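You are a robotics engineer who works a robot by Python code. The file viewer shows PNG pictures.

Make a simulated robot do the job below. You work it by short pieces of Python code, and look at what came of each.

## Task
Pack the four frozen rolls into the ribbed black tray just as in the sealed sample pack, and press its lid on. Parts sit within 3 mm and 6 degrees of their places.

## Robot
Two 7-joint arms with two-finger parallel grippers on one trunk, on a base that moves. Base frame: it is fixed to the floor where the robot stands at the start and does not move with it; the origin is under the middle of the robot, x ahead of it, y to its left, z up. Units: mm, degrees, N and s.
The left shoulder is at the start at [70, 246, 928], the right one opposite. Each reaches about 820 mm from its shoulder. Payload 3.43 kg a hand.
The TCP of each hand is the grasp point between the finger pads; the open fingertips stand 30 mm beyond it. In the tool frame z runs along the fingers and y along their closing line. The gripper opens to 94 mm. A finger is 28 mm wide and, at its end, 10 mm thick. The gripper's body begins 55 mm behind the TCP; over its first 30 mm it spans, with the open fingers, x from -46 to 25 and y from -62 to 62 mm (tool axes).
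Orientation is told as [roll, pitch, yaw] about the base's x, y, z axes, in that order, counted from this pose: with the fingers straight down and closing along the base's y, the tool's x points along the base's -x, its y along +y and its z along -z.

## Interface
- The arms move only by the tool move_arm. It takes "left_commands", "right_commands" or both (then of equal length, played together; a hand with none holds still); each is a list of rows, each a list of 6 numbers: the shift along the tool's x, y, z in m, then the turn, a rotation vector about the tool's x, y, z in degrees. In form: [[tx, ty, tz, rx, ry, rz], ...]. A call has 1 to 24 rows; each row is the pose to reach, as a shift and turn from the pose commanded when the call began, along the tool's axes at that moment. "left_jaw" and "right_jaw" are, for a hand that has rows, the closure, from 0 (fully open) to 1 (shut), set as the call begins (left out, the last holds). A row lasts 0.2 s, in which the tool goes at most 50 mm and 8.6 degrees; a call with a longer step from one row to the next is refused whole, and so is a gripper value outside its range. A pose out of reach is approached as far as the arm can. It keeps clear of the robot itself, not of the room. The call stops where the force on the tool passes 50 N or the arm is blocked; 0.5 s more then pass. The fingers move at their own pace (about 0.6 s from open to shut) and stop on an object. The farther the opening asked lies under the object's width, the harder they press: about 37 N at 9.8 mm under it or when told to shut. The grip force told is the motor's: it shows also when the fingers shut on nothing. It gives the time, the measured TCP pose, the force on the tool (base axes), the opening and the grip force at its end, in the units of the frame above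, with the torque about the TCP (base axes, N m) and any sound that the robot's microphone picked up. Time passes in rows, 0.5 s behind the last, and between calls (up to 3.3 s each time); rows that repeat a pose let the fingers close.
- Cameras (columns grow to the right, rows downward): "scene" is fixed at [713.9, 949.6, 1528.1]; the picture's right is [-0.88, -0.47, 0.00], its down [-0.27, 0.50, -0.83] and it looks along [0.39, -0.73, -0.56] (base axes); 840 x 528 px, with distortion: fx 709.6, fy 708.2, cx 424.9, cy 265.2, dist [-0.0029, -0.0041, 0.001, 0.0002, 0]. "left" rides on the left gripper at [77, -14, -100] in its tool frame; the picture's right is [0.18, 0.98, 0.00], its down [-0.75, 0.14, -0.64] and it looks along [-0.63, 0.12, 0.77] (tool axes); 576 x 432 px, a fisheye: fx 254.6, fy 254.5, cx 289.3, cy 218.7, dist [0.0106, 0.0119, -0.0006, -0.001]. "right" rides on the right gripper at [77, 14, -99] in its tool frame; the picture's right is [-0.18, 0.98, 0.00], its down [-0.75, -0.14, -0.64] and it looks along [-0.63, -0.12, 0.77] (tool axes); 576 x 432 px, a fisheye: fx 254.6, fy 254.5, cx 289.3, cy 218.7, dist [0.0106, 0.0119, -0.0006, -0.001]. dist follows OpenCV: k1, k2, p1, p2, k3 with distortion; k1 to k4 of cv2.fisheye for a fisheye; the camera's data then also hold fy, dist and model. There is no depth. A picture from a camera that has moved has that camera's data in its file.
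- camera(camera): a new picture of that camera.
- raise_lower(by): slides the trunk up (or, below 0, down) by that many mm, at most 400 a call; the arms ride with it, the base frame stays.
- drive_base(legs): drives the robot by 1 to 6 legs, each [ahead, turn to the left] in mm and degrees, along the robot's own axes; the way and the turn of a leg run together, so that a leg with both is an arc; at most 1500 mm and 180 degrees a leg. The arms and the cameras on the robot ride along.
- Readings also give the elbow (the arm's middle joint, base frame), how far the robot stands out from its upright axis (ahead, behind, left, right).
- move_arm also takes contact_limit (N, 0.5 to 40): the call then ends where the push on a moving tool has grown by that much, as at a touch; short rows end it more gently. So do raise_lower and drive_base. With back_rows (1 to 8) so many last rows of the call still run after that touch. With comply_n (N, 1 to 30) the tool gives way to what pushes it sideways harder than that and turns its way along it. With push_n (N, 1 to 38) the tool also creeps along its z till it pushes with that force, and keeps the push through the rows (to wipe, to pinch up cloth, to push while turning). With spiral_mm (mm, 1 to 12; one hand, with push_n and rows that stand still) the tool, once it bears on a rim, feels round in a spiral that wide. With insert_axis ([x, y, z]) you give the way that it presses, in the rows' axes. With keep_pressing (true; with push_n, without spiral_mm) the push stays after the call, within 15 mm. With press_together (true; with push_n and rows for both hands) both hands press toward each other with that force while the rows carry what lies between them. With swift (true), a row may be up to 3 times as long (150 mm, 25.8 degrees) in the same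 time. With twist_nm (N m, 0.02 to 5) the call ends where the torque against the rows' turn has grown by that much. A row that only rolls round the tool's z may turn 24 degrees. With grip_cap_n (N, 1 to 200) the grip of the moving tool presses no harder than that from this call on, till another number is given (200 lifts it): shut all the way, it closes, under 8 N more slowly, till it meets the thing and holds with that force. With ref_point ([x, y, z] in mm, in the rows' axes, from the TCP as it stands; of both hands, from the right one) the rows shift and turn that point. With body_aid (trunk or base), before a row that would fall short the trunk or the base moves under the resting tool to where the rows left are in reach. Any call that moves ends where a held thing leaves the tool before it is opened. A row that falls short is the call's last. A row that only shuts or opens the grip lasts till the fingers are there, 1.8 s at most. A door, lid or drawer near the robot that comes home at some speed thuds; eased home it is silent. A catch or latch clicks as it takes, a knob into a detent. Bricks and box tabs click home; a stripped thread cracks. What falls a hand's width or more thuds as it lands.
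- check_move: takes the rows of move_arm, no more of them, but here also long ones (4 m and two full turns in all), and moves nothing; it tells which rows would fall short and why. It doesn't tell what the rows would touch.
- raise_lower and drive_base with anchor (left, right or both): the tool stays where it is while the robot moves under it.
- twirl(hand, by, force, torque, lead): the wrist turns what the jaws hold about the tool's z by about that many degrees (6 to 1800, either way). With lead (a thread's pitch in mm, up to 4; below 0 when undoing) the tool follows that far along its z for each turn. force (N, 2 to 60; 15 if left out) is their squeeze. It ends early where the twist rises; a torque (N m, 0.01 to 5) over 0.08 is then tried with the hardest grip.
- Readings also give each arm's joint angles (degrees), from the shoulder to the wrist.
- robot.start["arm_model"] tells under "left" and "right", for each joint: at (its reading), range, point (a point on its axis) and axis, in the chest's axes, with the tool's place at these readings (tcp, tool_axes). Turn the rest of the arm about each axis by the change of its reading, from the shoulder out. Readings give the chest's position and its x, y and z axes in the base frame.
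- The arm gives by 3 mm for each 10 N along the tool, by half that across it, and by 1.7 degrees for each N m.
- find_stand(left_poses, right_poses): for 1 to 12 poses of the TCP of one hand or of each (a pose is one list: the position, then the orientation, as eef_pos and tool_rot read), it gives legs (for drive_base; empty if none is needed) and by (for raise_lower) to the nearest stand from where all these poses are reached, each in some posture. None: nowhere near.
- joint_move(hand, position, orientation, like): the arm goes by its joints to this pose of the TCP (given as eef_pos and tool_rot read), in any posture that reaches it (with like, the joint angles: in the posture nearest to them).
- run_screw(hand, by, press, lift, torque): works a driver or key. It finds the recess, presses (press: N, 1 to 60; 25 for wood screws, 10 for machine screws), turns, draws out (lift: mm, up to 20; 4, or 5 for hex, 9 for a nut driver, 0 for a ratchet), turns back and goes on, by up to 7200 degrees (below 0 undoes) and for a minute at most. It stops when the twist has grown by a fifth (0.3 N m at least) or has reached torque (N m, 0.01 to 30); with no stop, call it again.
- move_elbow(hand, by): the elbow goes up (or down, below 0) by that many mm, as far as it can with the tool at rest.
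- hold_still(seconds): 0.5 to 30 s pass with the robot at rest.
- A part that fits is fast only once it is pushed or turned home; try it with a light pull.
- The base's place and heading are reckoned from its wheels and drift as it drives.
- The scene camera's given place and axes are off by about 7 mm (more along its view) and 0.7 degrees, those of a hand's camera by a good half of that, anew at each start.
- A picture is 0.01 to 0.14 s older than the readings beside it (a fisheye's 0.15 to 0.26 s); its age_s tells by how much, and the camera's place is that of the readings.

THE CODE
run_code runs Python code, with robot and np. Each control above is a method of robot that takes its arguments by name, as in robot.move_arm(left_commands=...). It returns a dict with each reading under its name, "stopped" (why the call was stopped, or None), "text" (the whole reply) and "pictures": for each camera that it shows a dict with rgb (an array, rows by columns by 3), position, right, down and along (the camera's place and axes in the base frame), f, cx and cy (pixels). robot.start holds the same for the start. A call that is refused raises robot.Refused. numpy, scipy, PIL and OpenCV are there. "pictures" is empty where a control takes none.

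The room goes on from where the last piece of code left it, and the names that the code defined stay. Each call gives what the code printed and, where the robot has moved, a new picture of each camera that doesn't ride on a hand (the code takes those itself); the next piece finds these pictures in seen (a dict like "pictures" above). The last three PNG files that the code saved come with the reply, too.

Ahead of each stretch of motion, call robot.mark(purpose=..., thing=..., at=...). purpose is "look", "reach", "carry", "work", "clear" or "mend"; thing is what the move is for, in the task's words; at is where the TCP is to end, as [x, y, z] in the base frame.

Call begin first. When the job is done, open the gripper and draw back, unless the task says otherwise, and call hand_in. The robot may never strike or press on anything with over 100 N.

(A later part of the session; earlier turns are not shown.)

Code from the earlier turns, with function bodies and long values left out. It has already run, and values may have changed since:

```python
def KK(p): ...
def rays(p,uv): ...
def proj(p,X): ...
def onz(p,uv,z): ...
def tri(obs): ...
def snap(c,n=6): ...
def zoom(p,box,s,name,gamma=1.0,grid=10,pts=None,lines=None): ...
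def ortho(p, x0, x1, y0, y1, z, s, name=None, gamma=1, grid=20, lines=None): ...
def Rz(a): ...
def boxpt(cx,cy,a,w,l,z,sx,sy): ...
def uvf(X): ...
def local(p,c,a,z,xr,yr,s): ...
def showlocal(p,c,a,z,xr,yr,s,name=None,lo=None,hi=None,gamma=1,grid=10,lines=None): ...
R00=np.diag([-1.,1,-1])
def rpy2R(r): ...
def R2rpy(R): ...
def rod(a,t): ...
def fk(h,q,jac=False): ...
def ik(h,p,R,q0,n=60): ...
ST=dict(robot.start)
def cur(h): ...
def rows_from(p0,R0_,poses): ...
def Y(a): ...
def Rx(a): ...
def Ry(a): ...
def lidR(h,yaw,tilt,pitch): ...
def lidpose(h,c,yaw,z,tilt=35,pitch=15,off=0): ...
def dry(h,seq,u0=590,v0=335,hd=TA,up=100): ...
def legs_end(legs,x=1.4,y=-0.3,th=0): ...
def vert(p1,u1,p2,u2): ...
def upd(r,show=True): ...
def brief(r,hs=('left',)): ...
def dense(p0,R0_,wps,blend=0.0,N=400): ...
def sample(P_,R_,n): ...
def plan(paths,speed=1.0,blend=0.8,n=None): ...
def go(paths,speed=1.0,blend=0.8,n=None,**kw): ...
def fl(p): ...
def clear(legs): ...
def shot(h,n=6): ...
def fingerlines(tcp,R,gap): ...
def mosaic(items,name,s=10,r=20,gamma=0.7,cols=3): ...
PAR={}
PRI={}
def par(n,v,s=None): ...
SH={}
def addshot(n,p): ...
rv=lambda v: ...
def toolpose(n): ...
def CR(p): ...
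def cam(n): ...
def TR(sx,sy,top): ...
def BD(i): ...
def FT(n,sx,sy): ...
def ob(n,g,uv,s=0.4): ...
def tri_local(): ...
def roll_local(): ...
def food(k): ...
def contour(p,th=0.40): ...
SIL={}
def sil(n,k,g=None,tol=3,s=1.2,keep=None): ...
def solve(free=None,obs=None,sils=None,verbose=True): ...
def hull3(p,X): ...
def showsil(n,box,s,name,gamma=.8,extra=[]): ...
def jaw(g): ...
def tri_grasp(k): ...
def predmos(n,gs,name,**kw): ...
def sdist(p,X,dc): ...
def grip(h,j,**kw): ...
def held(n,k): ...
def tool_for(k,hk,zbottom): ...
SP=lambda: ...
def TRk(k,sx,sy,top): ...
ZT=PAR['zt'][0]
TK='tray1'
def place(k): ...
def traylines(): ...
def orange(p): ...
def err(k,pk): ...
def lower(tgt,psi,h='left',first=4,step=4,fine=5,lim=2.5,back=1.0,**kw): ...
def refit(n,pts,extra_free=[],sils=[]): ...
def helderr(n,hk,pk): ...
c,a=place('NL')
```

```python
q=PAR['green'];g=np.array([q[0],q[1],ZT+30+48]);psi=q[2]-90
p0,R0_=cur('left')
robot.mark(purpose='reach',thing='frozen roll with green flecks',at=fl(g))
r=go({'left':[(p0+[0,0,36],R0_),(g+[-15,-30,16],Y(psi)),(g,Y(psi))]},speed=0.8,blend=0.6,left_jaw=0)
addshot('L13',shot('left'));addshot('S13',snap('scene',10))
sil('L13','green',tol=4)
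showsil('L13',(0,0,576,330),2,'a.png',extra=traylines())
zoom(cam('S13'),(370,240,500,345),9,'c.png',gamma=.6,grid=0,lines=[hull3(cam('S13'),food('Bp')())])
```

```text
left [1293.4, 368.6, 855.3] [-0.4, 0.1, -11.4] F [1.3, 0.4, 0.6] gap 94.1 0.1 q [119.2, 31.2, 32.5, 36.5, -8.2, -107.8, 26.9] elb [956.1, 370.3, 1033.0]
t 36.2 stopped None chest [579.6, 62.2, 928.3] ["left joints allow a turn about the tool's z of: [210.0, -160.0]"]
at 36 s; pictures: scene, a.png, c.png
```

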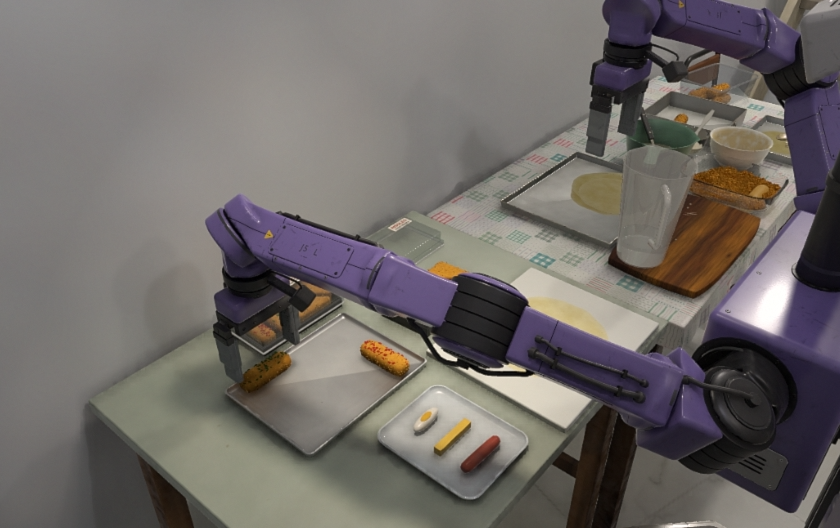

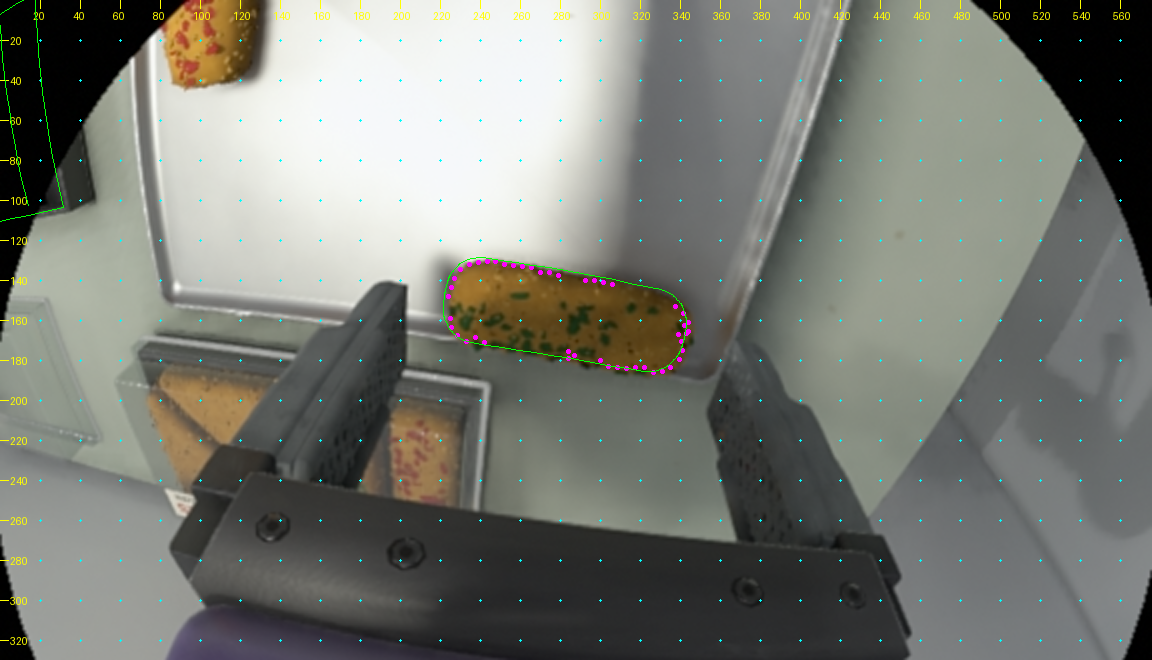

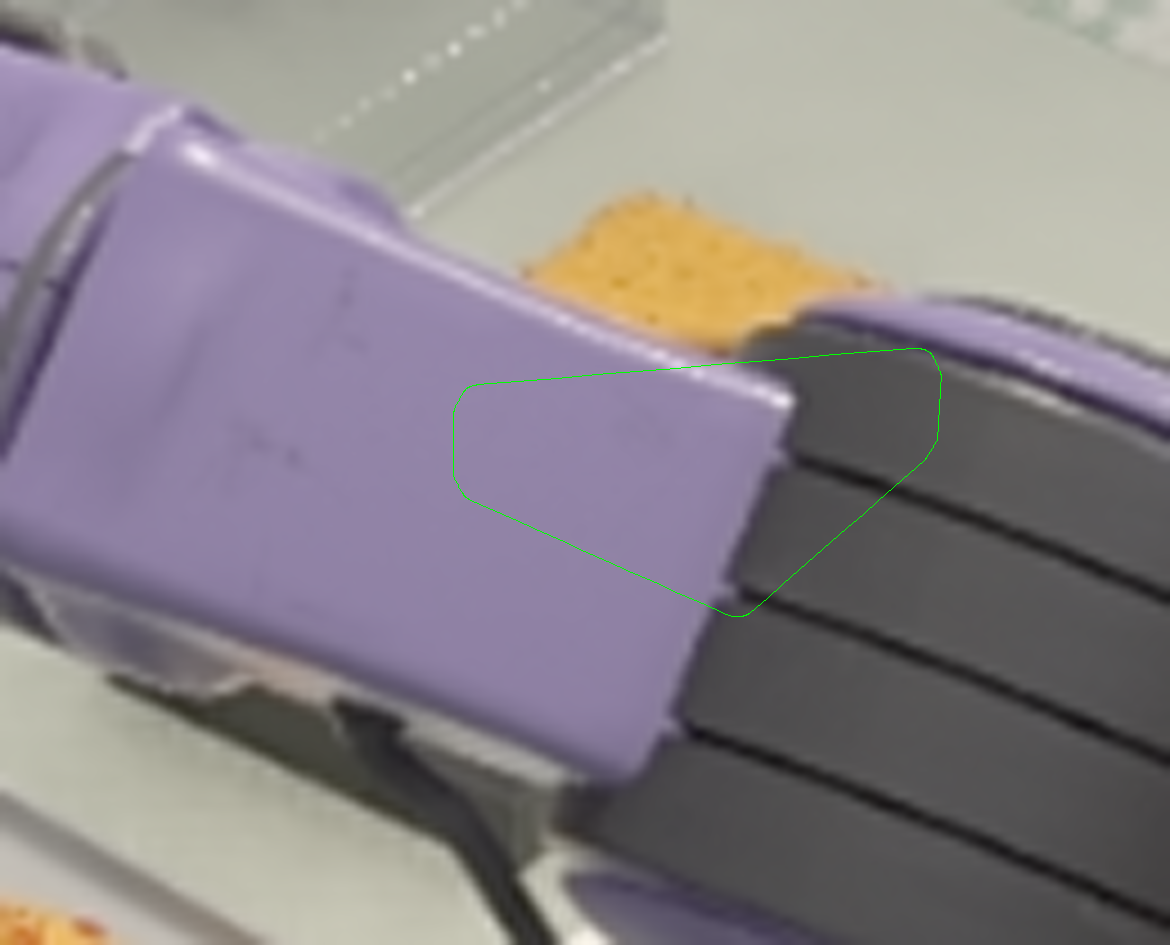

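```python
FLOOR=45
def orange(p):
    a=p['rgb'].astype(np.float32);return (np.maximum(a[...,0],a[...,1])-a[...,2])/(np.maximum(a.max(2),FLOOR)+12)
del SH['L13']['cont']
par('green13',PAR['green'].copy(),[3,3,2]);del SIL['L13','green']
for tol in (4,2.5): sil('L13','green13',tol=tol);solve(['green13'],[],[('L13','green13')],verbose=tol<3)
showsil('L13',(190,110,400,215),6,'a.png',gamma=.55)
print(tri([(cam('L13'),(364,183)),(cam('S0'),(224.5,392.5)),(cam('L3'),(421,229))]))
print(tri([(cam('L2'),(464.5,78.5)),(cam('S0'),(425.3,360.3)),(cam('L3'),(133,131))]))
```

```text
green13 [1298.74  368.45   78.16] +- [0.13 0.19 0.35]
{('L13', 'green13'): (188, 0.85)}
(array([1323.78,  425.05,  787.21]), [array([-5.7,  1.7]), array([ 1.1, -0. ]), array([ 4.5, -1.8])])
(array([1105.63,  222.26,  784.28]), [array([-0.2,  0.5]), array([-0.3,  0.1]), array([-0.8, -0.8])])
at 36 s; pictures: a.png
```

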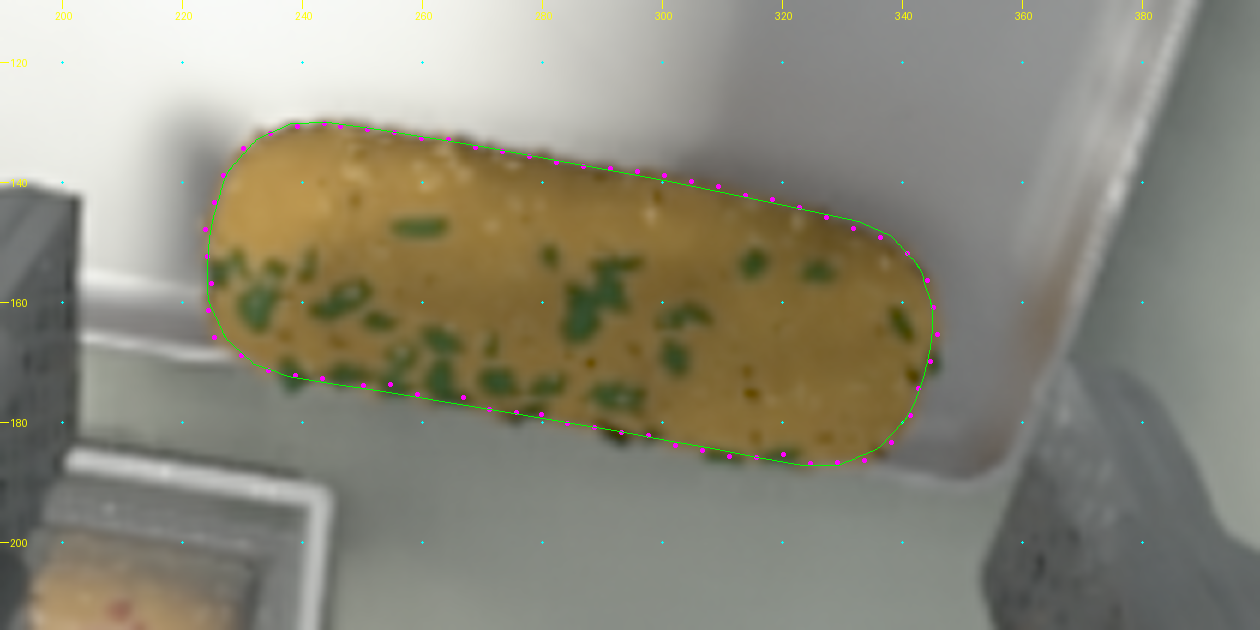

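```python
q=PAR['green13'];g=np.array([q[0]-.4,q[1]-.5,820.0])
robot.mark(purpose='reach',thing='frozen roll with green flecks',at=fl(g))
r=go({'left':[(g+[0,0,24],Y(q[2]-90)),(g,Y(q[2]-90))]},n=5,blend=.15,contact_limit=6)
if not r['stopped']: r=grip('left',1.0,grip_cap_n=11)
addshot('L14',shot('left'))
par('gh',[0,0,90,-39],[4,.7,3,1.5])
for tol in (6,3): sil('L14','gh',held('L14','gh'),tol=tol);solve(['gh'],[],[('L14','gh')],verbose=tol<5)
showsil('L14',(150,100,430,280),4,'a.png',gamma=.6)
```

```text
left [1301.3, 367.9, 820.9] [0.3, 0.0, -11.8] F [0.7, 0.0, 0.3] gap 94.1 0.1 q [115.3, 30.5, 31.8, 35.5, -9.7, -103.1, 23.9] elb [966.4, 365.8, 1014.4]
t 38.1 stopped None chest [579.6, 62.2, 928.3] ["left joints allow a turn about the tool's z of: [210.0, -160.0]"]
left [1301.1, 368.0, 820.7] [0.3, 0.1, -11.8] F [-0.3, 0.1, 0.1] gap 81.9 9.1 q [115.3, 30.5, 31.8, 35.6, -9.6, -103.1, 23.9] elb [966.4, 365.8, 1014.4]
t 39.4 stopped None chest [579.6, 62.2, 928.2] ["left joints allow a turn about the tool's z of: [210.0, -160.0]"]
gh [ -2.65   0.1   89.8  -39.4 ] +- [0.23 0.17 0.29 0.39]
{('L14', 'gh'): (229, 1.03)}
at 39 s; pictures: scene, a.png
```

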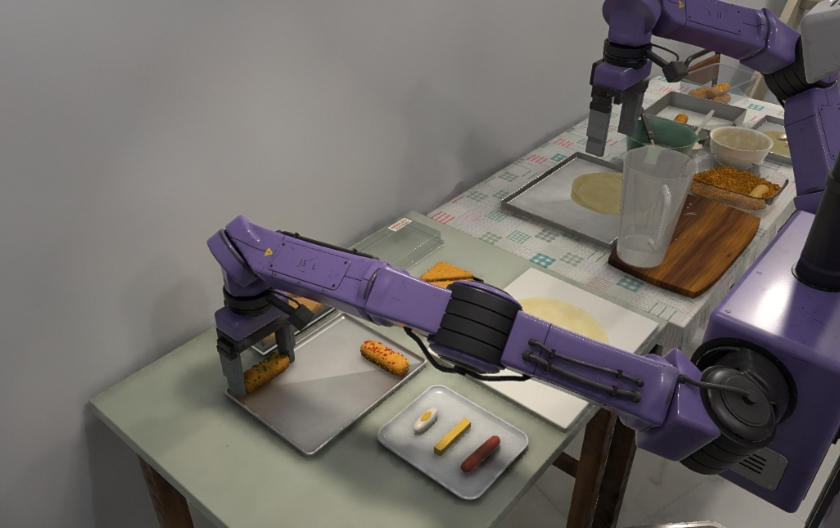

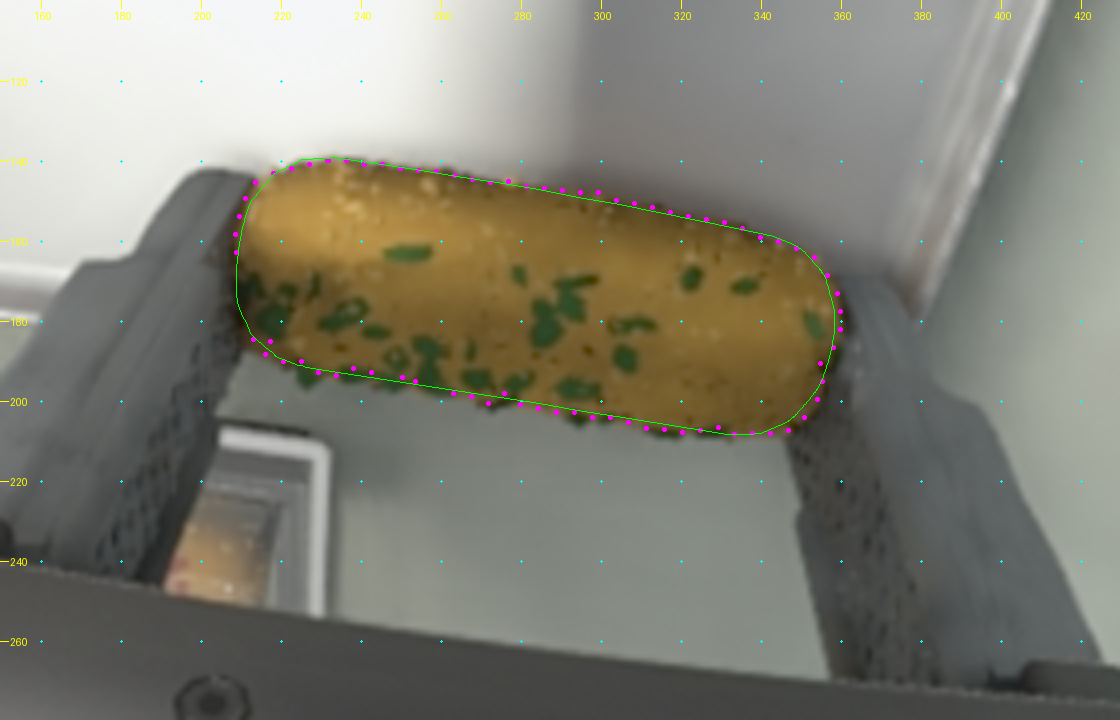

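```python
FLOOR=80
g,psi=tool_for('G','gh',ZT+30);print(g,psi)
p0,R0_=cur('left')
robot.mark(purpose='carry',thing='frozen roll with green flecks',at=fl(g))
r=go({'left':[(p0+[-6,0,48],R0_),(g+[0,0,24],Y(psi)),(g,Y(psi))]},speed=0.75,blend=0.6)
addshot('L15',shot('left'));addshot('S15',snap('scene',8))
sil('L15','gh',held('L15','gh'),tol=4);sil('L15','Bp',tol=3)
showsil('L15',(150,20,440,290),4,'a.png',gamma=.6,extra=traylines())
gs=[TRk(TK,-1,1,1),TRk(TK,1,1,1),BD(1)]
predmos('L15',gs,'b.png',gamma=.55)
```

```text
[1170.75  101.08  846.91] -97.51701770807739
left [1171.0, 100.2, 845.8] [0.1, 0.0, -97.5] F [0.4, -0.5, -0.8] gap 81.9 9.8 q [125.9, 26.7, 54.2, 79.4, -25.9, -96.8, -16.3] elb [946.0, 346.0, 1072.8]
t 43.4 stopped None chest [579.6, 62.1, 928.7] ["left joints allow a turn about the tool's z of: [200.0, -230.0]"]
[[219.9, 52.2], [382.2, 85.7], [192.9, -8.4]]
at 43 s; pictures: scene, a.png, b.png
```

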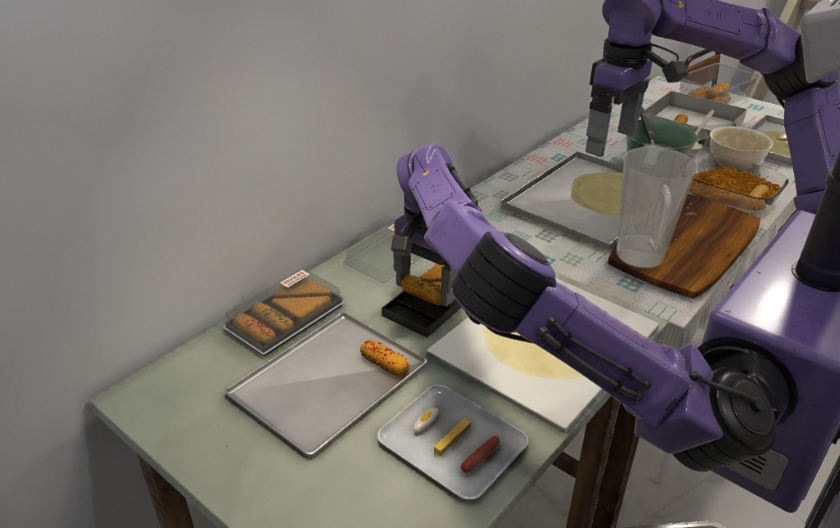

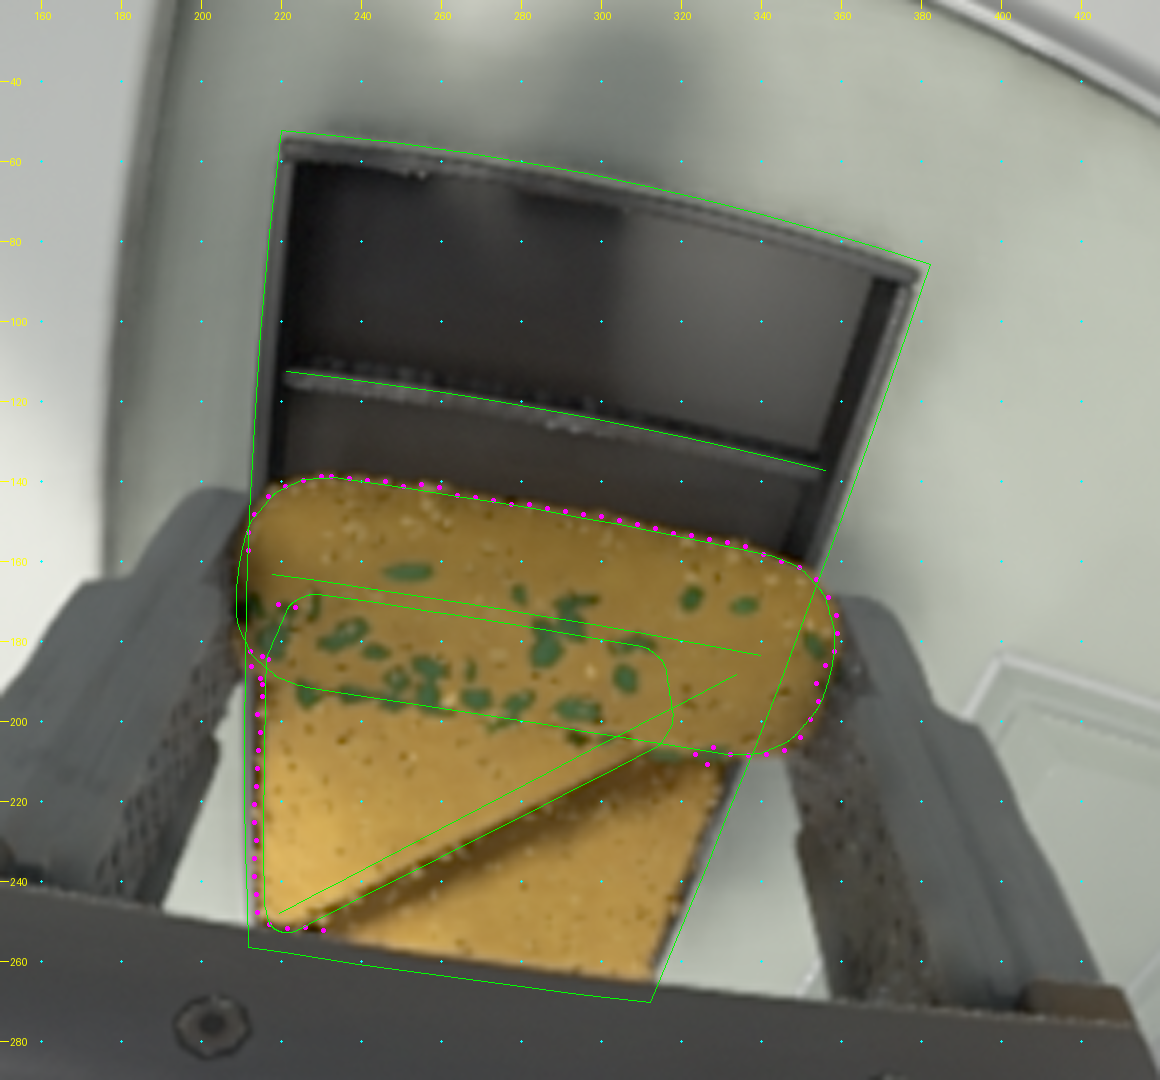

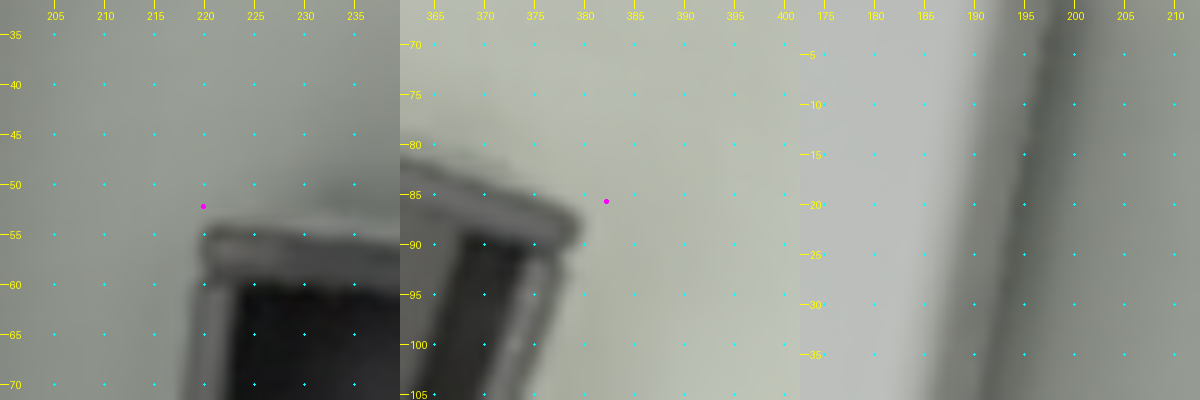

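```python
del SIL['L15','Bp'],SIL['L15','gh']
refit('L15',[(gs[0],(219.5,53.6)),(gs[1],(380.3,86.6))])
print(helderr('L15','gh','G'))
g,psi=tool_for('G','gh',ZT+6);g=g-PAR['nL15'][:3];psi-=PAR['nL15'][5];print(g,psi)
robot.mark(purpose='carry',thing='frozen roll with green flecks',at=fl(g))
r=lower(g,psi)
addshot('L16',shot('left'))
zoom(cam('L16'),(150,30,440,290),4,'a.png',gamma=.6,grid=10,lines=traylines()+[hull3(cam('L16'),held('L16','gh')())])
predmos('L16',gs[:2],'b.png',gamma=.55)
```

```text
pt rms 0.3139419226296858 bad []
{}
[ 0.53  0.76  0.86  0.09 -0.05  0.02] [1171.53  100.96  846.66]
(array([ 0.88,  0.04, 29.75]), np.float64(0.03242055924047804))
[1170.22  100.33  822.05] -97.53239279039775
left [1170.5, 98.8, 827.9] [0.0, 0.0, -97.3] F [0.0, 0.1, -0.8] gap 81.9 9.4 q [124.2, 27.3, 54.5, 80.6, -28.3, -94.9, -16.1] elb [952.8, 346.9, 1067.4]
t 45.9 stopped None chest [578.6, 62.0, 927.8] ["left joints allow a turn about the tool's z of: [200.0, -230.0]", 'a touch in row 8; it went on from row 10']
[[212.4, 51.5], [394.8, 90.5]]
at 46 s; pictures: scene, a.png, b.png
```

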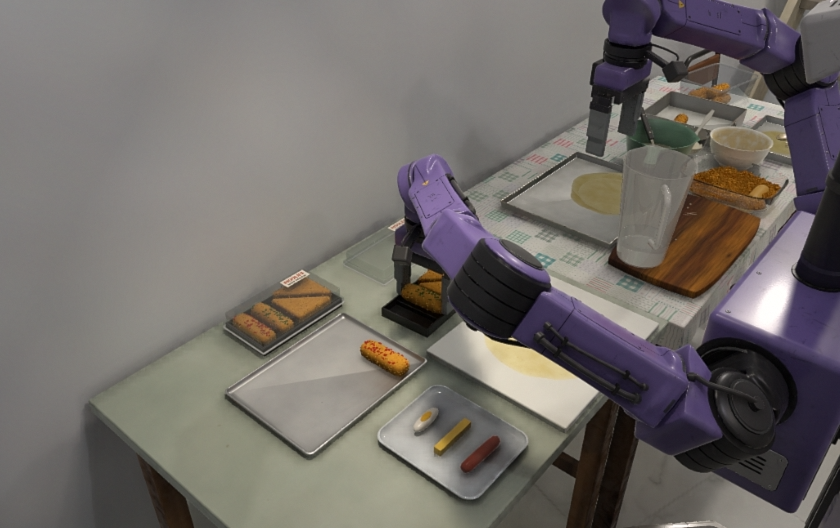

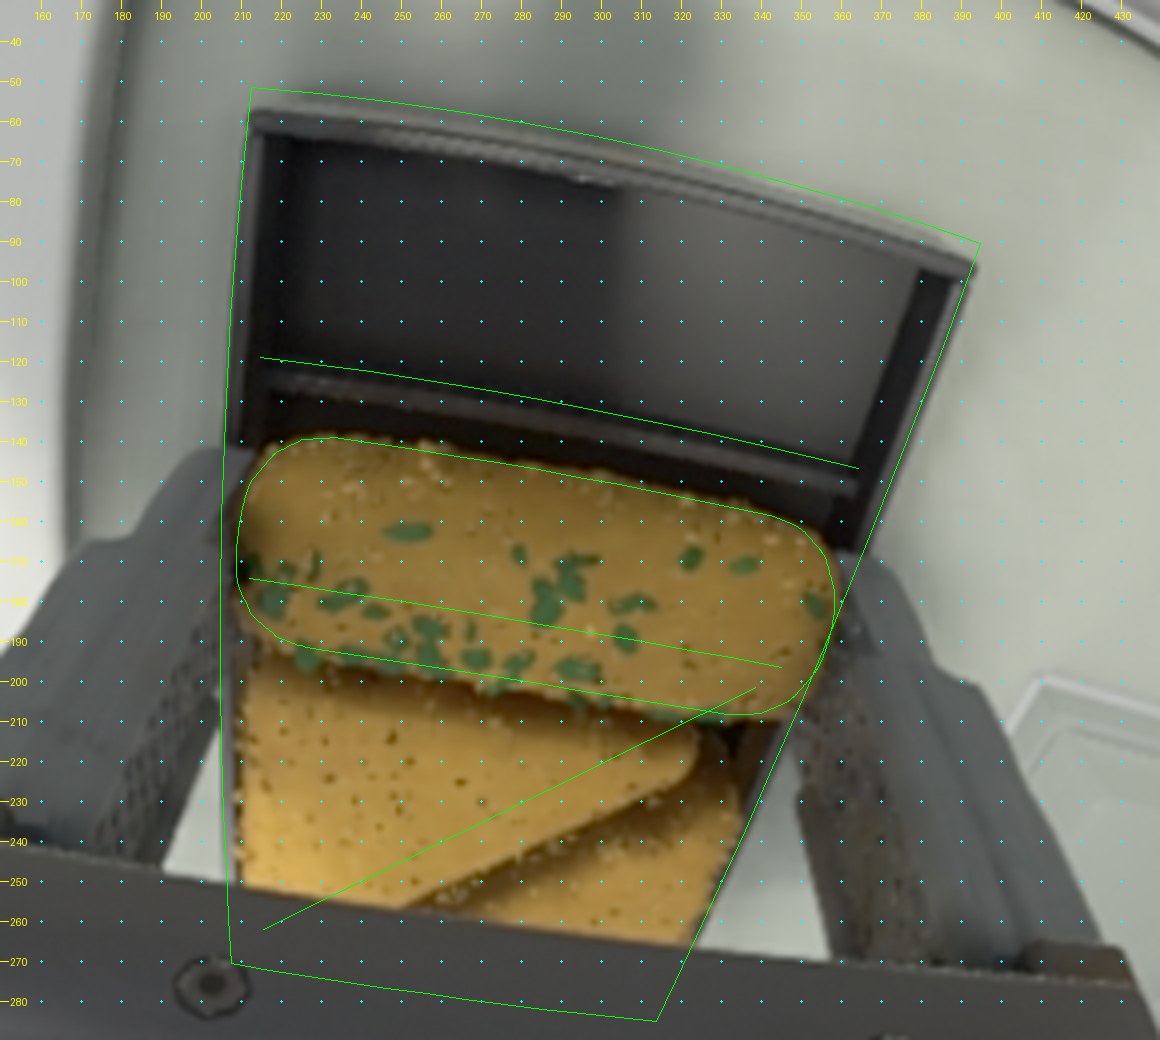

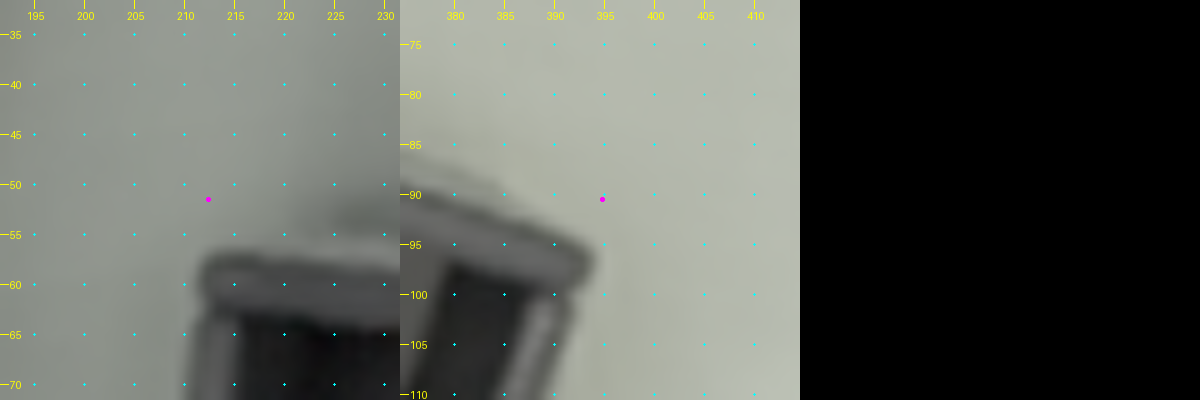

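```python
refit('L16',[(gs[0],(211.6,56.5)),(gs[1],(394.6,95.2))])
e,ea=helderr('L16','gh','G');print(e,ea)
assert np.hypot(*e[:2])<1.2
robot.mark(purpose='clear',thing='frozen roll with green flecks',at=fl(cur('left')[0]))
r=grip('left',jaw(88))
q=PAR['red'];g=np.array([q[0],q[1],ZT+30+48]);psi=q[2]-90
p0,R0_=cur('left')
robot.mark(purpose='reach',thing='frozen roll with red flecks',at=fl(g))
r=go({'left':[(p0+[0,0,44],R0_),(g+[0,-15,14],Y(psi)),(g,Y(psi))]},speed=0.65,blend=0.5,left_jaw=0)
addshot('L17',shot('left'));addshot('S17',snap('scene',10))
FLOOR=45
par('red17',PAR['red'].copy(),[3,3,2])
for tol in (4,2.5): sil('L17','red17',tol=tol);solve(['red17'],[],[('L17','red17')],verbose=tol<3)
showsil('L17',(150,60,440,290),4,'a.png',gamma=.6,extra=traylines())
```

```text
pt rms 0.23900751050613023 bad []
{}
[ 0.05  2.37 -1.07 -0.01  0.01 -0.04] [1170.55  101.17  826.83]
[-0.23  0.05  9.92] 0.18010813591706665
left [1170.1, 99.4, 828.5] [0.0, 0.0, -97.3] F [0.0, 0.0, -0.4] gap 88.1 0.1 q [124.3, 27.3, 54.5, 80.5, -28.2, -95.1, -16.2] elb [952.8, 346.9, 1067.4]
t 46.4 stopped None chest [578.5, 62.0, 927.8] ["left joints allow a turn about the tool's z of: [200.0, -230.0]"]
left [1158.3, 256.6, 856.8] [0.2, 0.0, -101.7] F [0.4, -0.6, -0.3] gap 94.0 0.1 q [134.2, 51.8, 50.4, 92.6, -31.7, -104.8, -25.9] elb [893.3, 463.7, 1050.7]
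t 48.8 stopped None chest [578.5, 62.1, 928.3] ["left joints allow a turn about the tool's z of: [190.0, -260.0]"]
red17 [1156.53  255.65  -10.59] +- [0.2  0.12 0.34]
{('L17', 'red17'): (196, 0.74)}
at 49 s; pictures: scene, a.png
```

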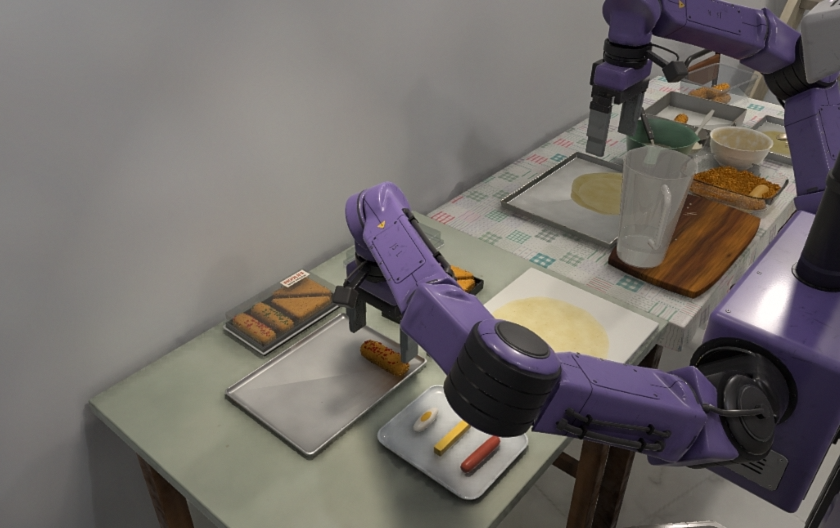

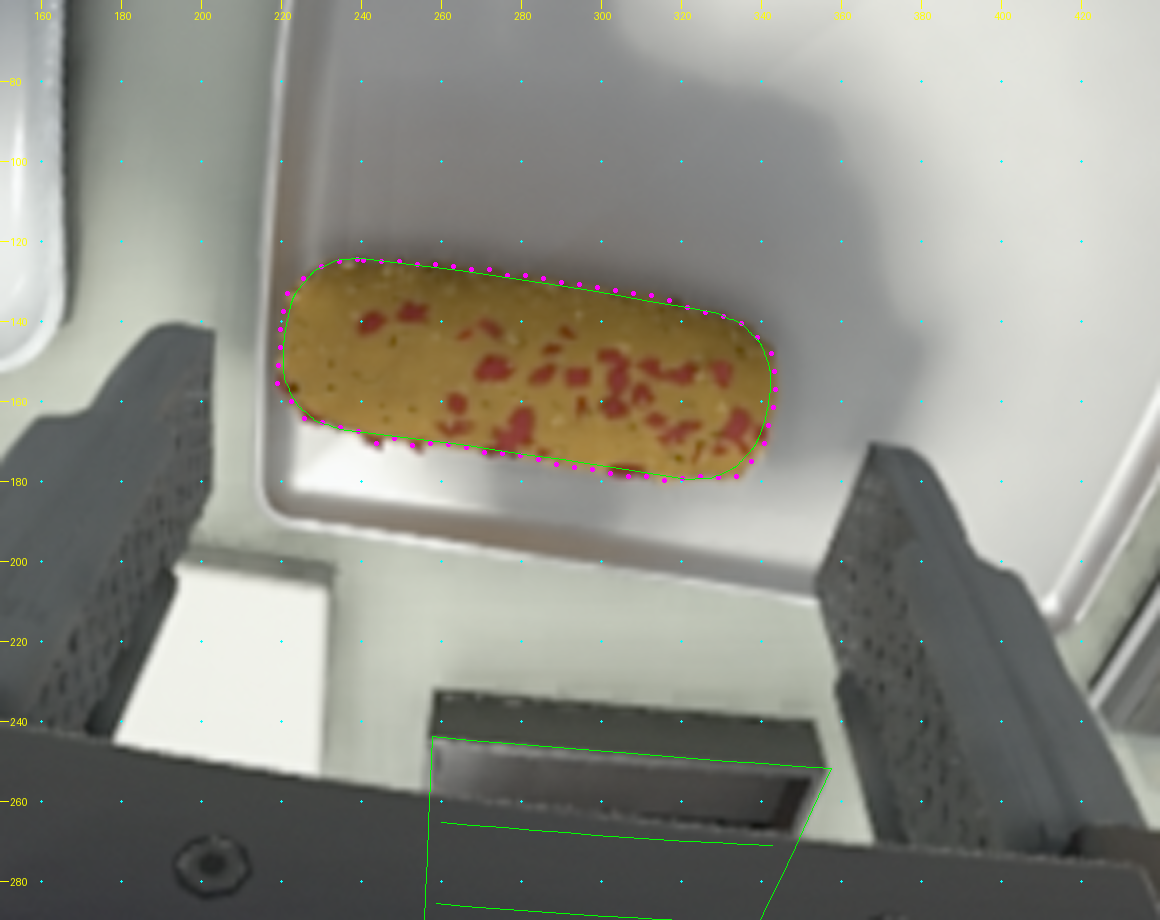

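```python
q=PAR['red17'];g=np.array([q[0],q[1],821.3])
robot.mark(purpose='reach',thing='frozen roll with red flecks',at=fl(g))
r=go({'left':[(g+[0,0,24],Y(q[2]-90.3)),(g,Y(q[2]-90.3))]},n=5,blend=.15,contact_limit=4)
if not r['stopped']:
    r=grip('left',1.0,grip_cap_n=11)
    addshot('L18',shot('left'))
    par('rh',[0,0,90,-39.5],[4,.7,3,1.5])
    for tol in (6,3): sil('L18','rh',held('L18','rh'),tol=tol);solve(['rh'],[],[('L18','rh')],verbose=tol<5)
    showsil('L18',(150,100,430,280),4,'a.png',gamma=.6)
```

```text
left [1158.1, 256.2, 820.1] [0.3, 0.1, -101.4] F [0.7, 0.4, -0.3] gap 94.0 0.1 q [131.6, 53.0, 49.1, 95.2, -36.6, -99.3, -26.7] elb [897.6, 466.6, 1041.3]
t 51.0 stopped None chest [578.5, 62.1, 928.3] ["left joints allow a turn about the tool's z of: [160.0, -270.0]"]
left [1158.3, 255.9, 820.6] [-0.4, 0.1, -101.2] F [0.3, -0.4, 0.8] gap 82.5 9.5 q [131.5, 52.4, 49.0, 94.5, -35.6, -99.9, -26.8] elb [900.4, 464.9, 1043.5]
t 52.4 stopped None chest [578.4, 62.0, 928.3] ["left joints allow a turn about the tool's z of: [160.0, -270.0]"]
rh [  0.86   0.38  90.34 -39.7 ] +- [0.25 0.18 0.29 0.39]
{('L18', 'rh'): (230, 1.11)}
at 52 s; pictures: scene, a.png
```

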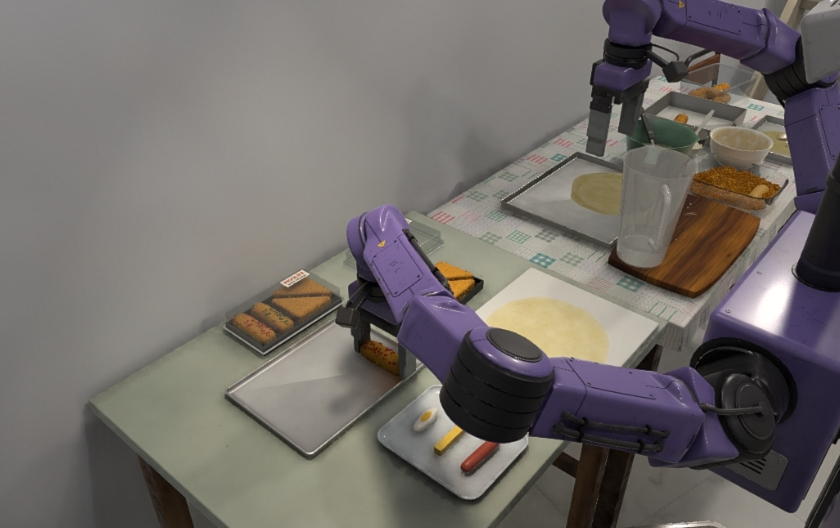

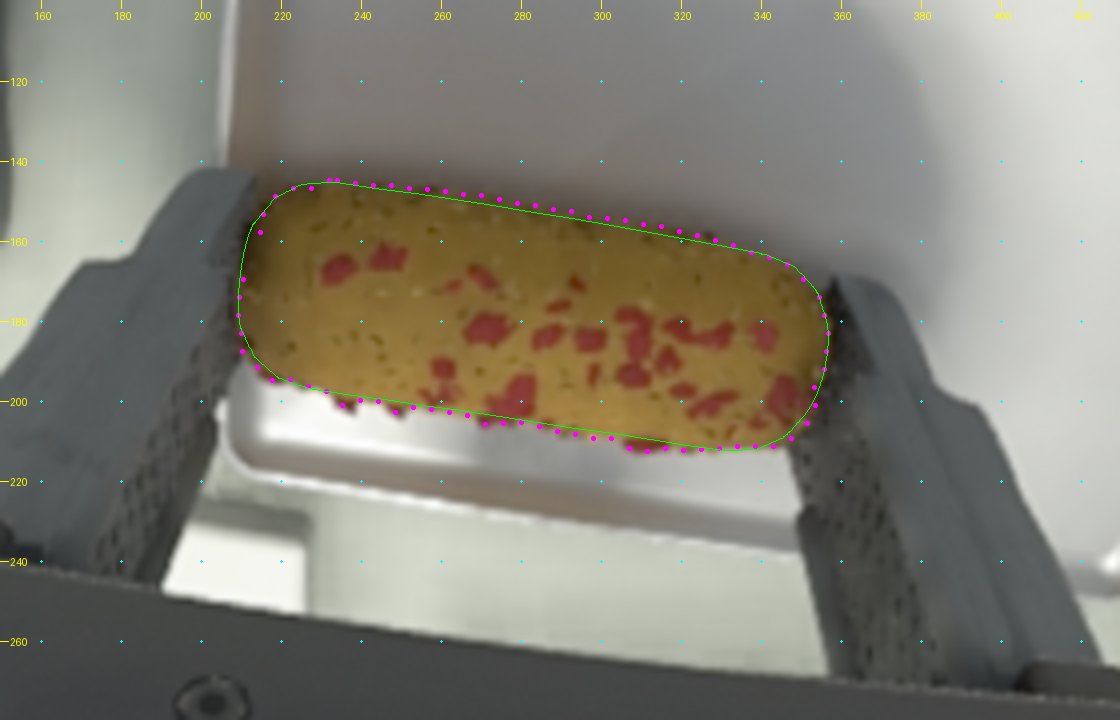

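```python
FLOOR=80
def tool_for(k,hk,zbottom,flip=0):
    c,a=place(k);q=PAR[hk];psi=a+flip-q[2]
    return c+[0,0,zbottom]-Rz(psi)@[q[0],q[1],q[3]],psi
g,psi=tool_for('R','rh',ZT+33,180);p0,R0_=cur('left');y0=ST['left_tool_rot'][2];print(g,psi,y0)
w=np.array([2,6]+[8.4]*20+[5,2.4]);yy=y0+(psi-y0)*np.cumsum(w)/w.sum()
s=np.clip((np.arange(1,25)-2)/20,0,1);s=s*s*(3-2*s)
zz=np.interp(np.arange(1,25),[0,1,2,3,4,6,19,21,23,24],[p0[2],p0[2]+12,p0[2]+26,p0[2]+36,p0[2]+42,p0[2]+45,p0[2]+45,p0[2]+41,g[2]+3,g[2]])
poses=[(np.r_[p0[:2]+(g-p0)[:2]*s[i],zz[i]],Y(yy[i])) for i in range(24)]
rows=rows_from(p0,R0_,poses)
for i in range(1,24):
    v=np.array(rows[i][3:])
    if v@rows[i-1][3:]<0: n=np.linalg.norm(v);rows[i][3:]=list(map(float,v/n*(n-360)))
t=robot.check_move(left_commands=rows)['text'];print(t)
if 'every row' in t:
    robot.mark(purpose='carry',thing='frozen roll with red flecks',at=fl(g))
    r=robot.move_arm(left_commands=rows);brief(r)
    addshot('L19',shot('left'));addshot('S19',snap('scene',8))
    c,a=place('G');par('gp',[c[0],c[1],a],[3,3,3])
    p=cam('L19')
    zoom(p,(140,0,440,280),4,'a.png',gamma=.6,grid=10,lines=traylines()+[hull3(p,held('L19','rh')()),hull3(p,food('gp')()),hull3(p,food('Bp')())])
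```

```text
[1176.42  139.45  850.21] 81.94132483956116 -101.2
every row is in reach
left [1175.6, 137.8, 850.8] [-0.3, 0.2, 82.0] F [0.4, 0.0, -0.6] gap 82.5 9.6 q [145.2, 7.8, 15.6, 81.8, 5.7, -78.2, 131.7] elb [891.3, 279.8, 1147.1]
t 58.2 stopped None chest [578.5, 62.0, 927.8] ["left joints allow a turn about the tool's z of: [360.0, -60.0]"]
at 58 s; pictures: scene, a.png
```

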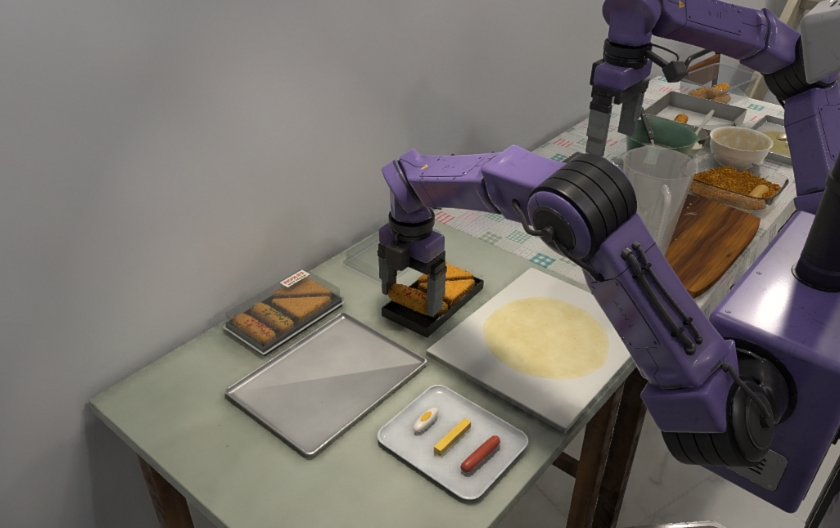

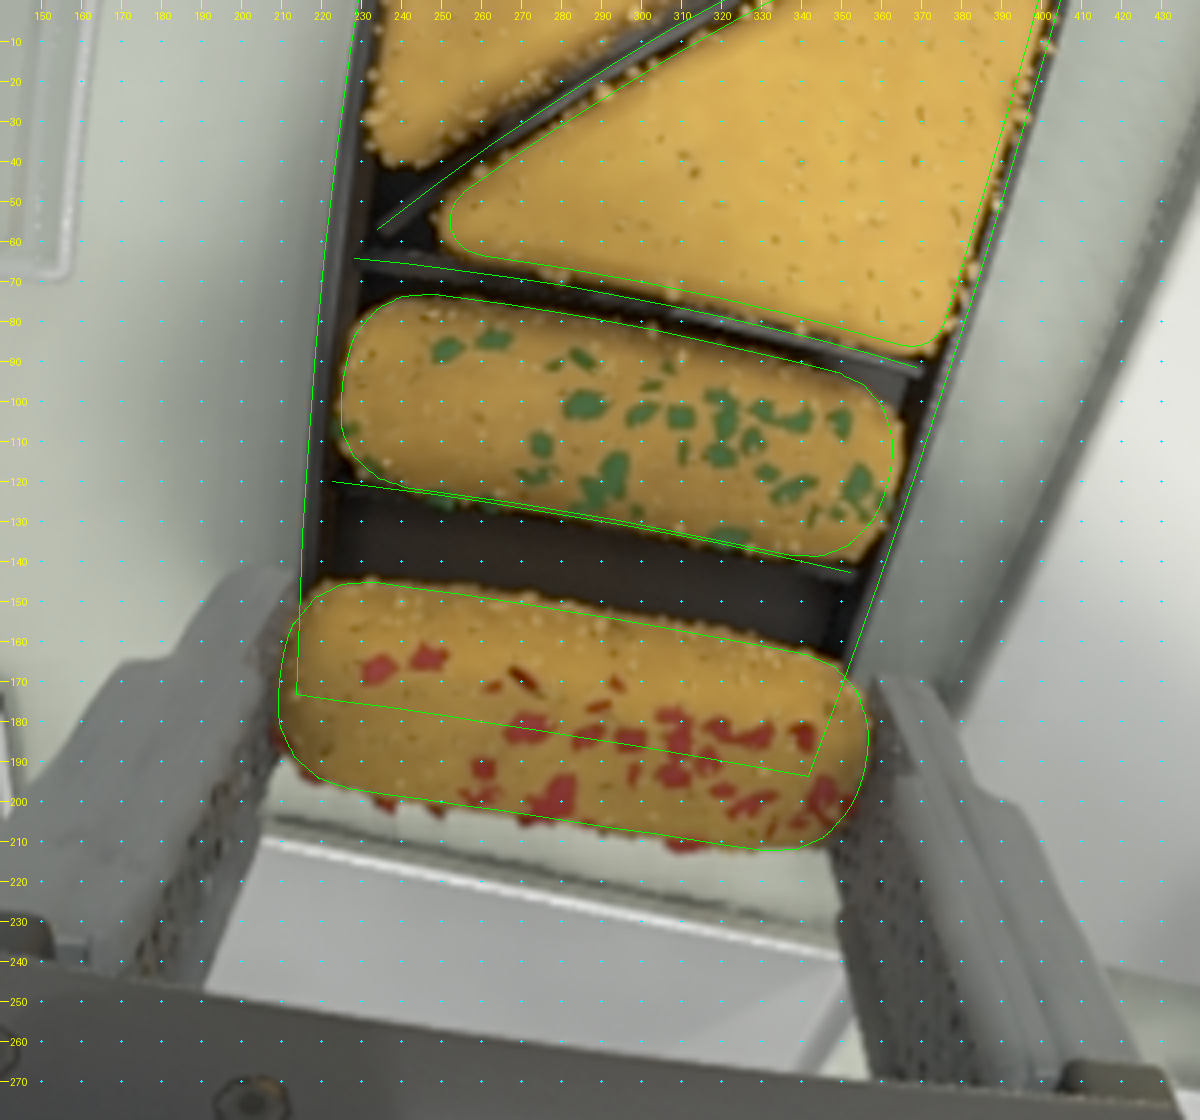

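```python
g,psi=tool_for('R','rh',ZT+6,180);g=g+[-0.3,0.3,0]
robot.mark(purpose='carry',thing='frozen roll with red flecks',at=fl(g))
r=lower(g,psi)
addshot('L20',shot('left'));p=cam('L20')
zoom(p,(140,0,440,280),4,'a.png',gamma=.6,grid=10,lines=traylines()+[hull3(p,held('L20','rh')()),hull3(p,food('gp')())])
print(helderr('L20','rh','R'))
```

```text
left [1176.8, 139.7, 828.0] [0.1, -0.3, 82.2] F [-1.0, -0.6, -0.5] gap 82.5 9.5 q [143.4, 7.3, 14.8, 82.8, 4.5, -74.9, 130.5] elb [897.4, 277.7, 1143.0]
t 61.1 stopped None chest [578.5, 62.0, 927.8] ["left joints allow a turn about the tool's z of: [360.0, -60.0]", 'a touch in row 10; it went on from row 11']
(array([ 0.27,  0.51, 10.8 ]), np.float64(0.2586751604388837))
at 61 s; pictures: scene, a.png
```

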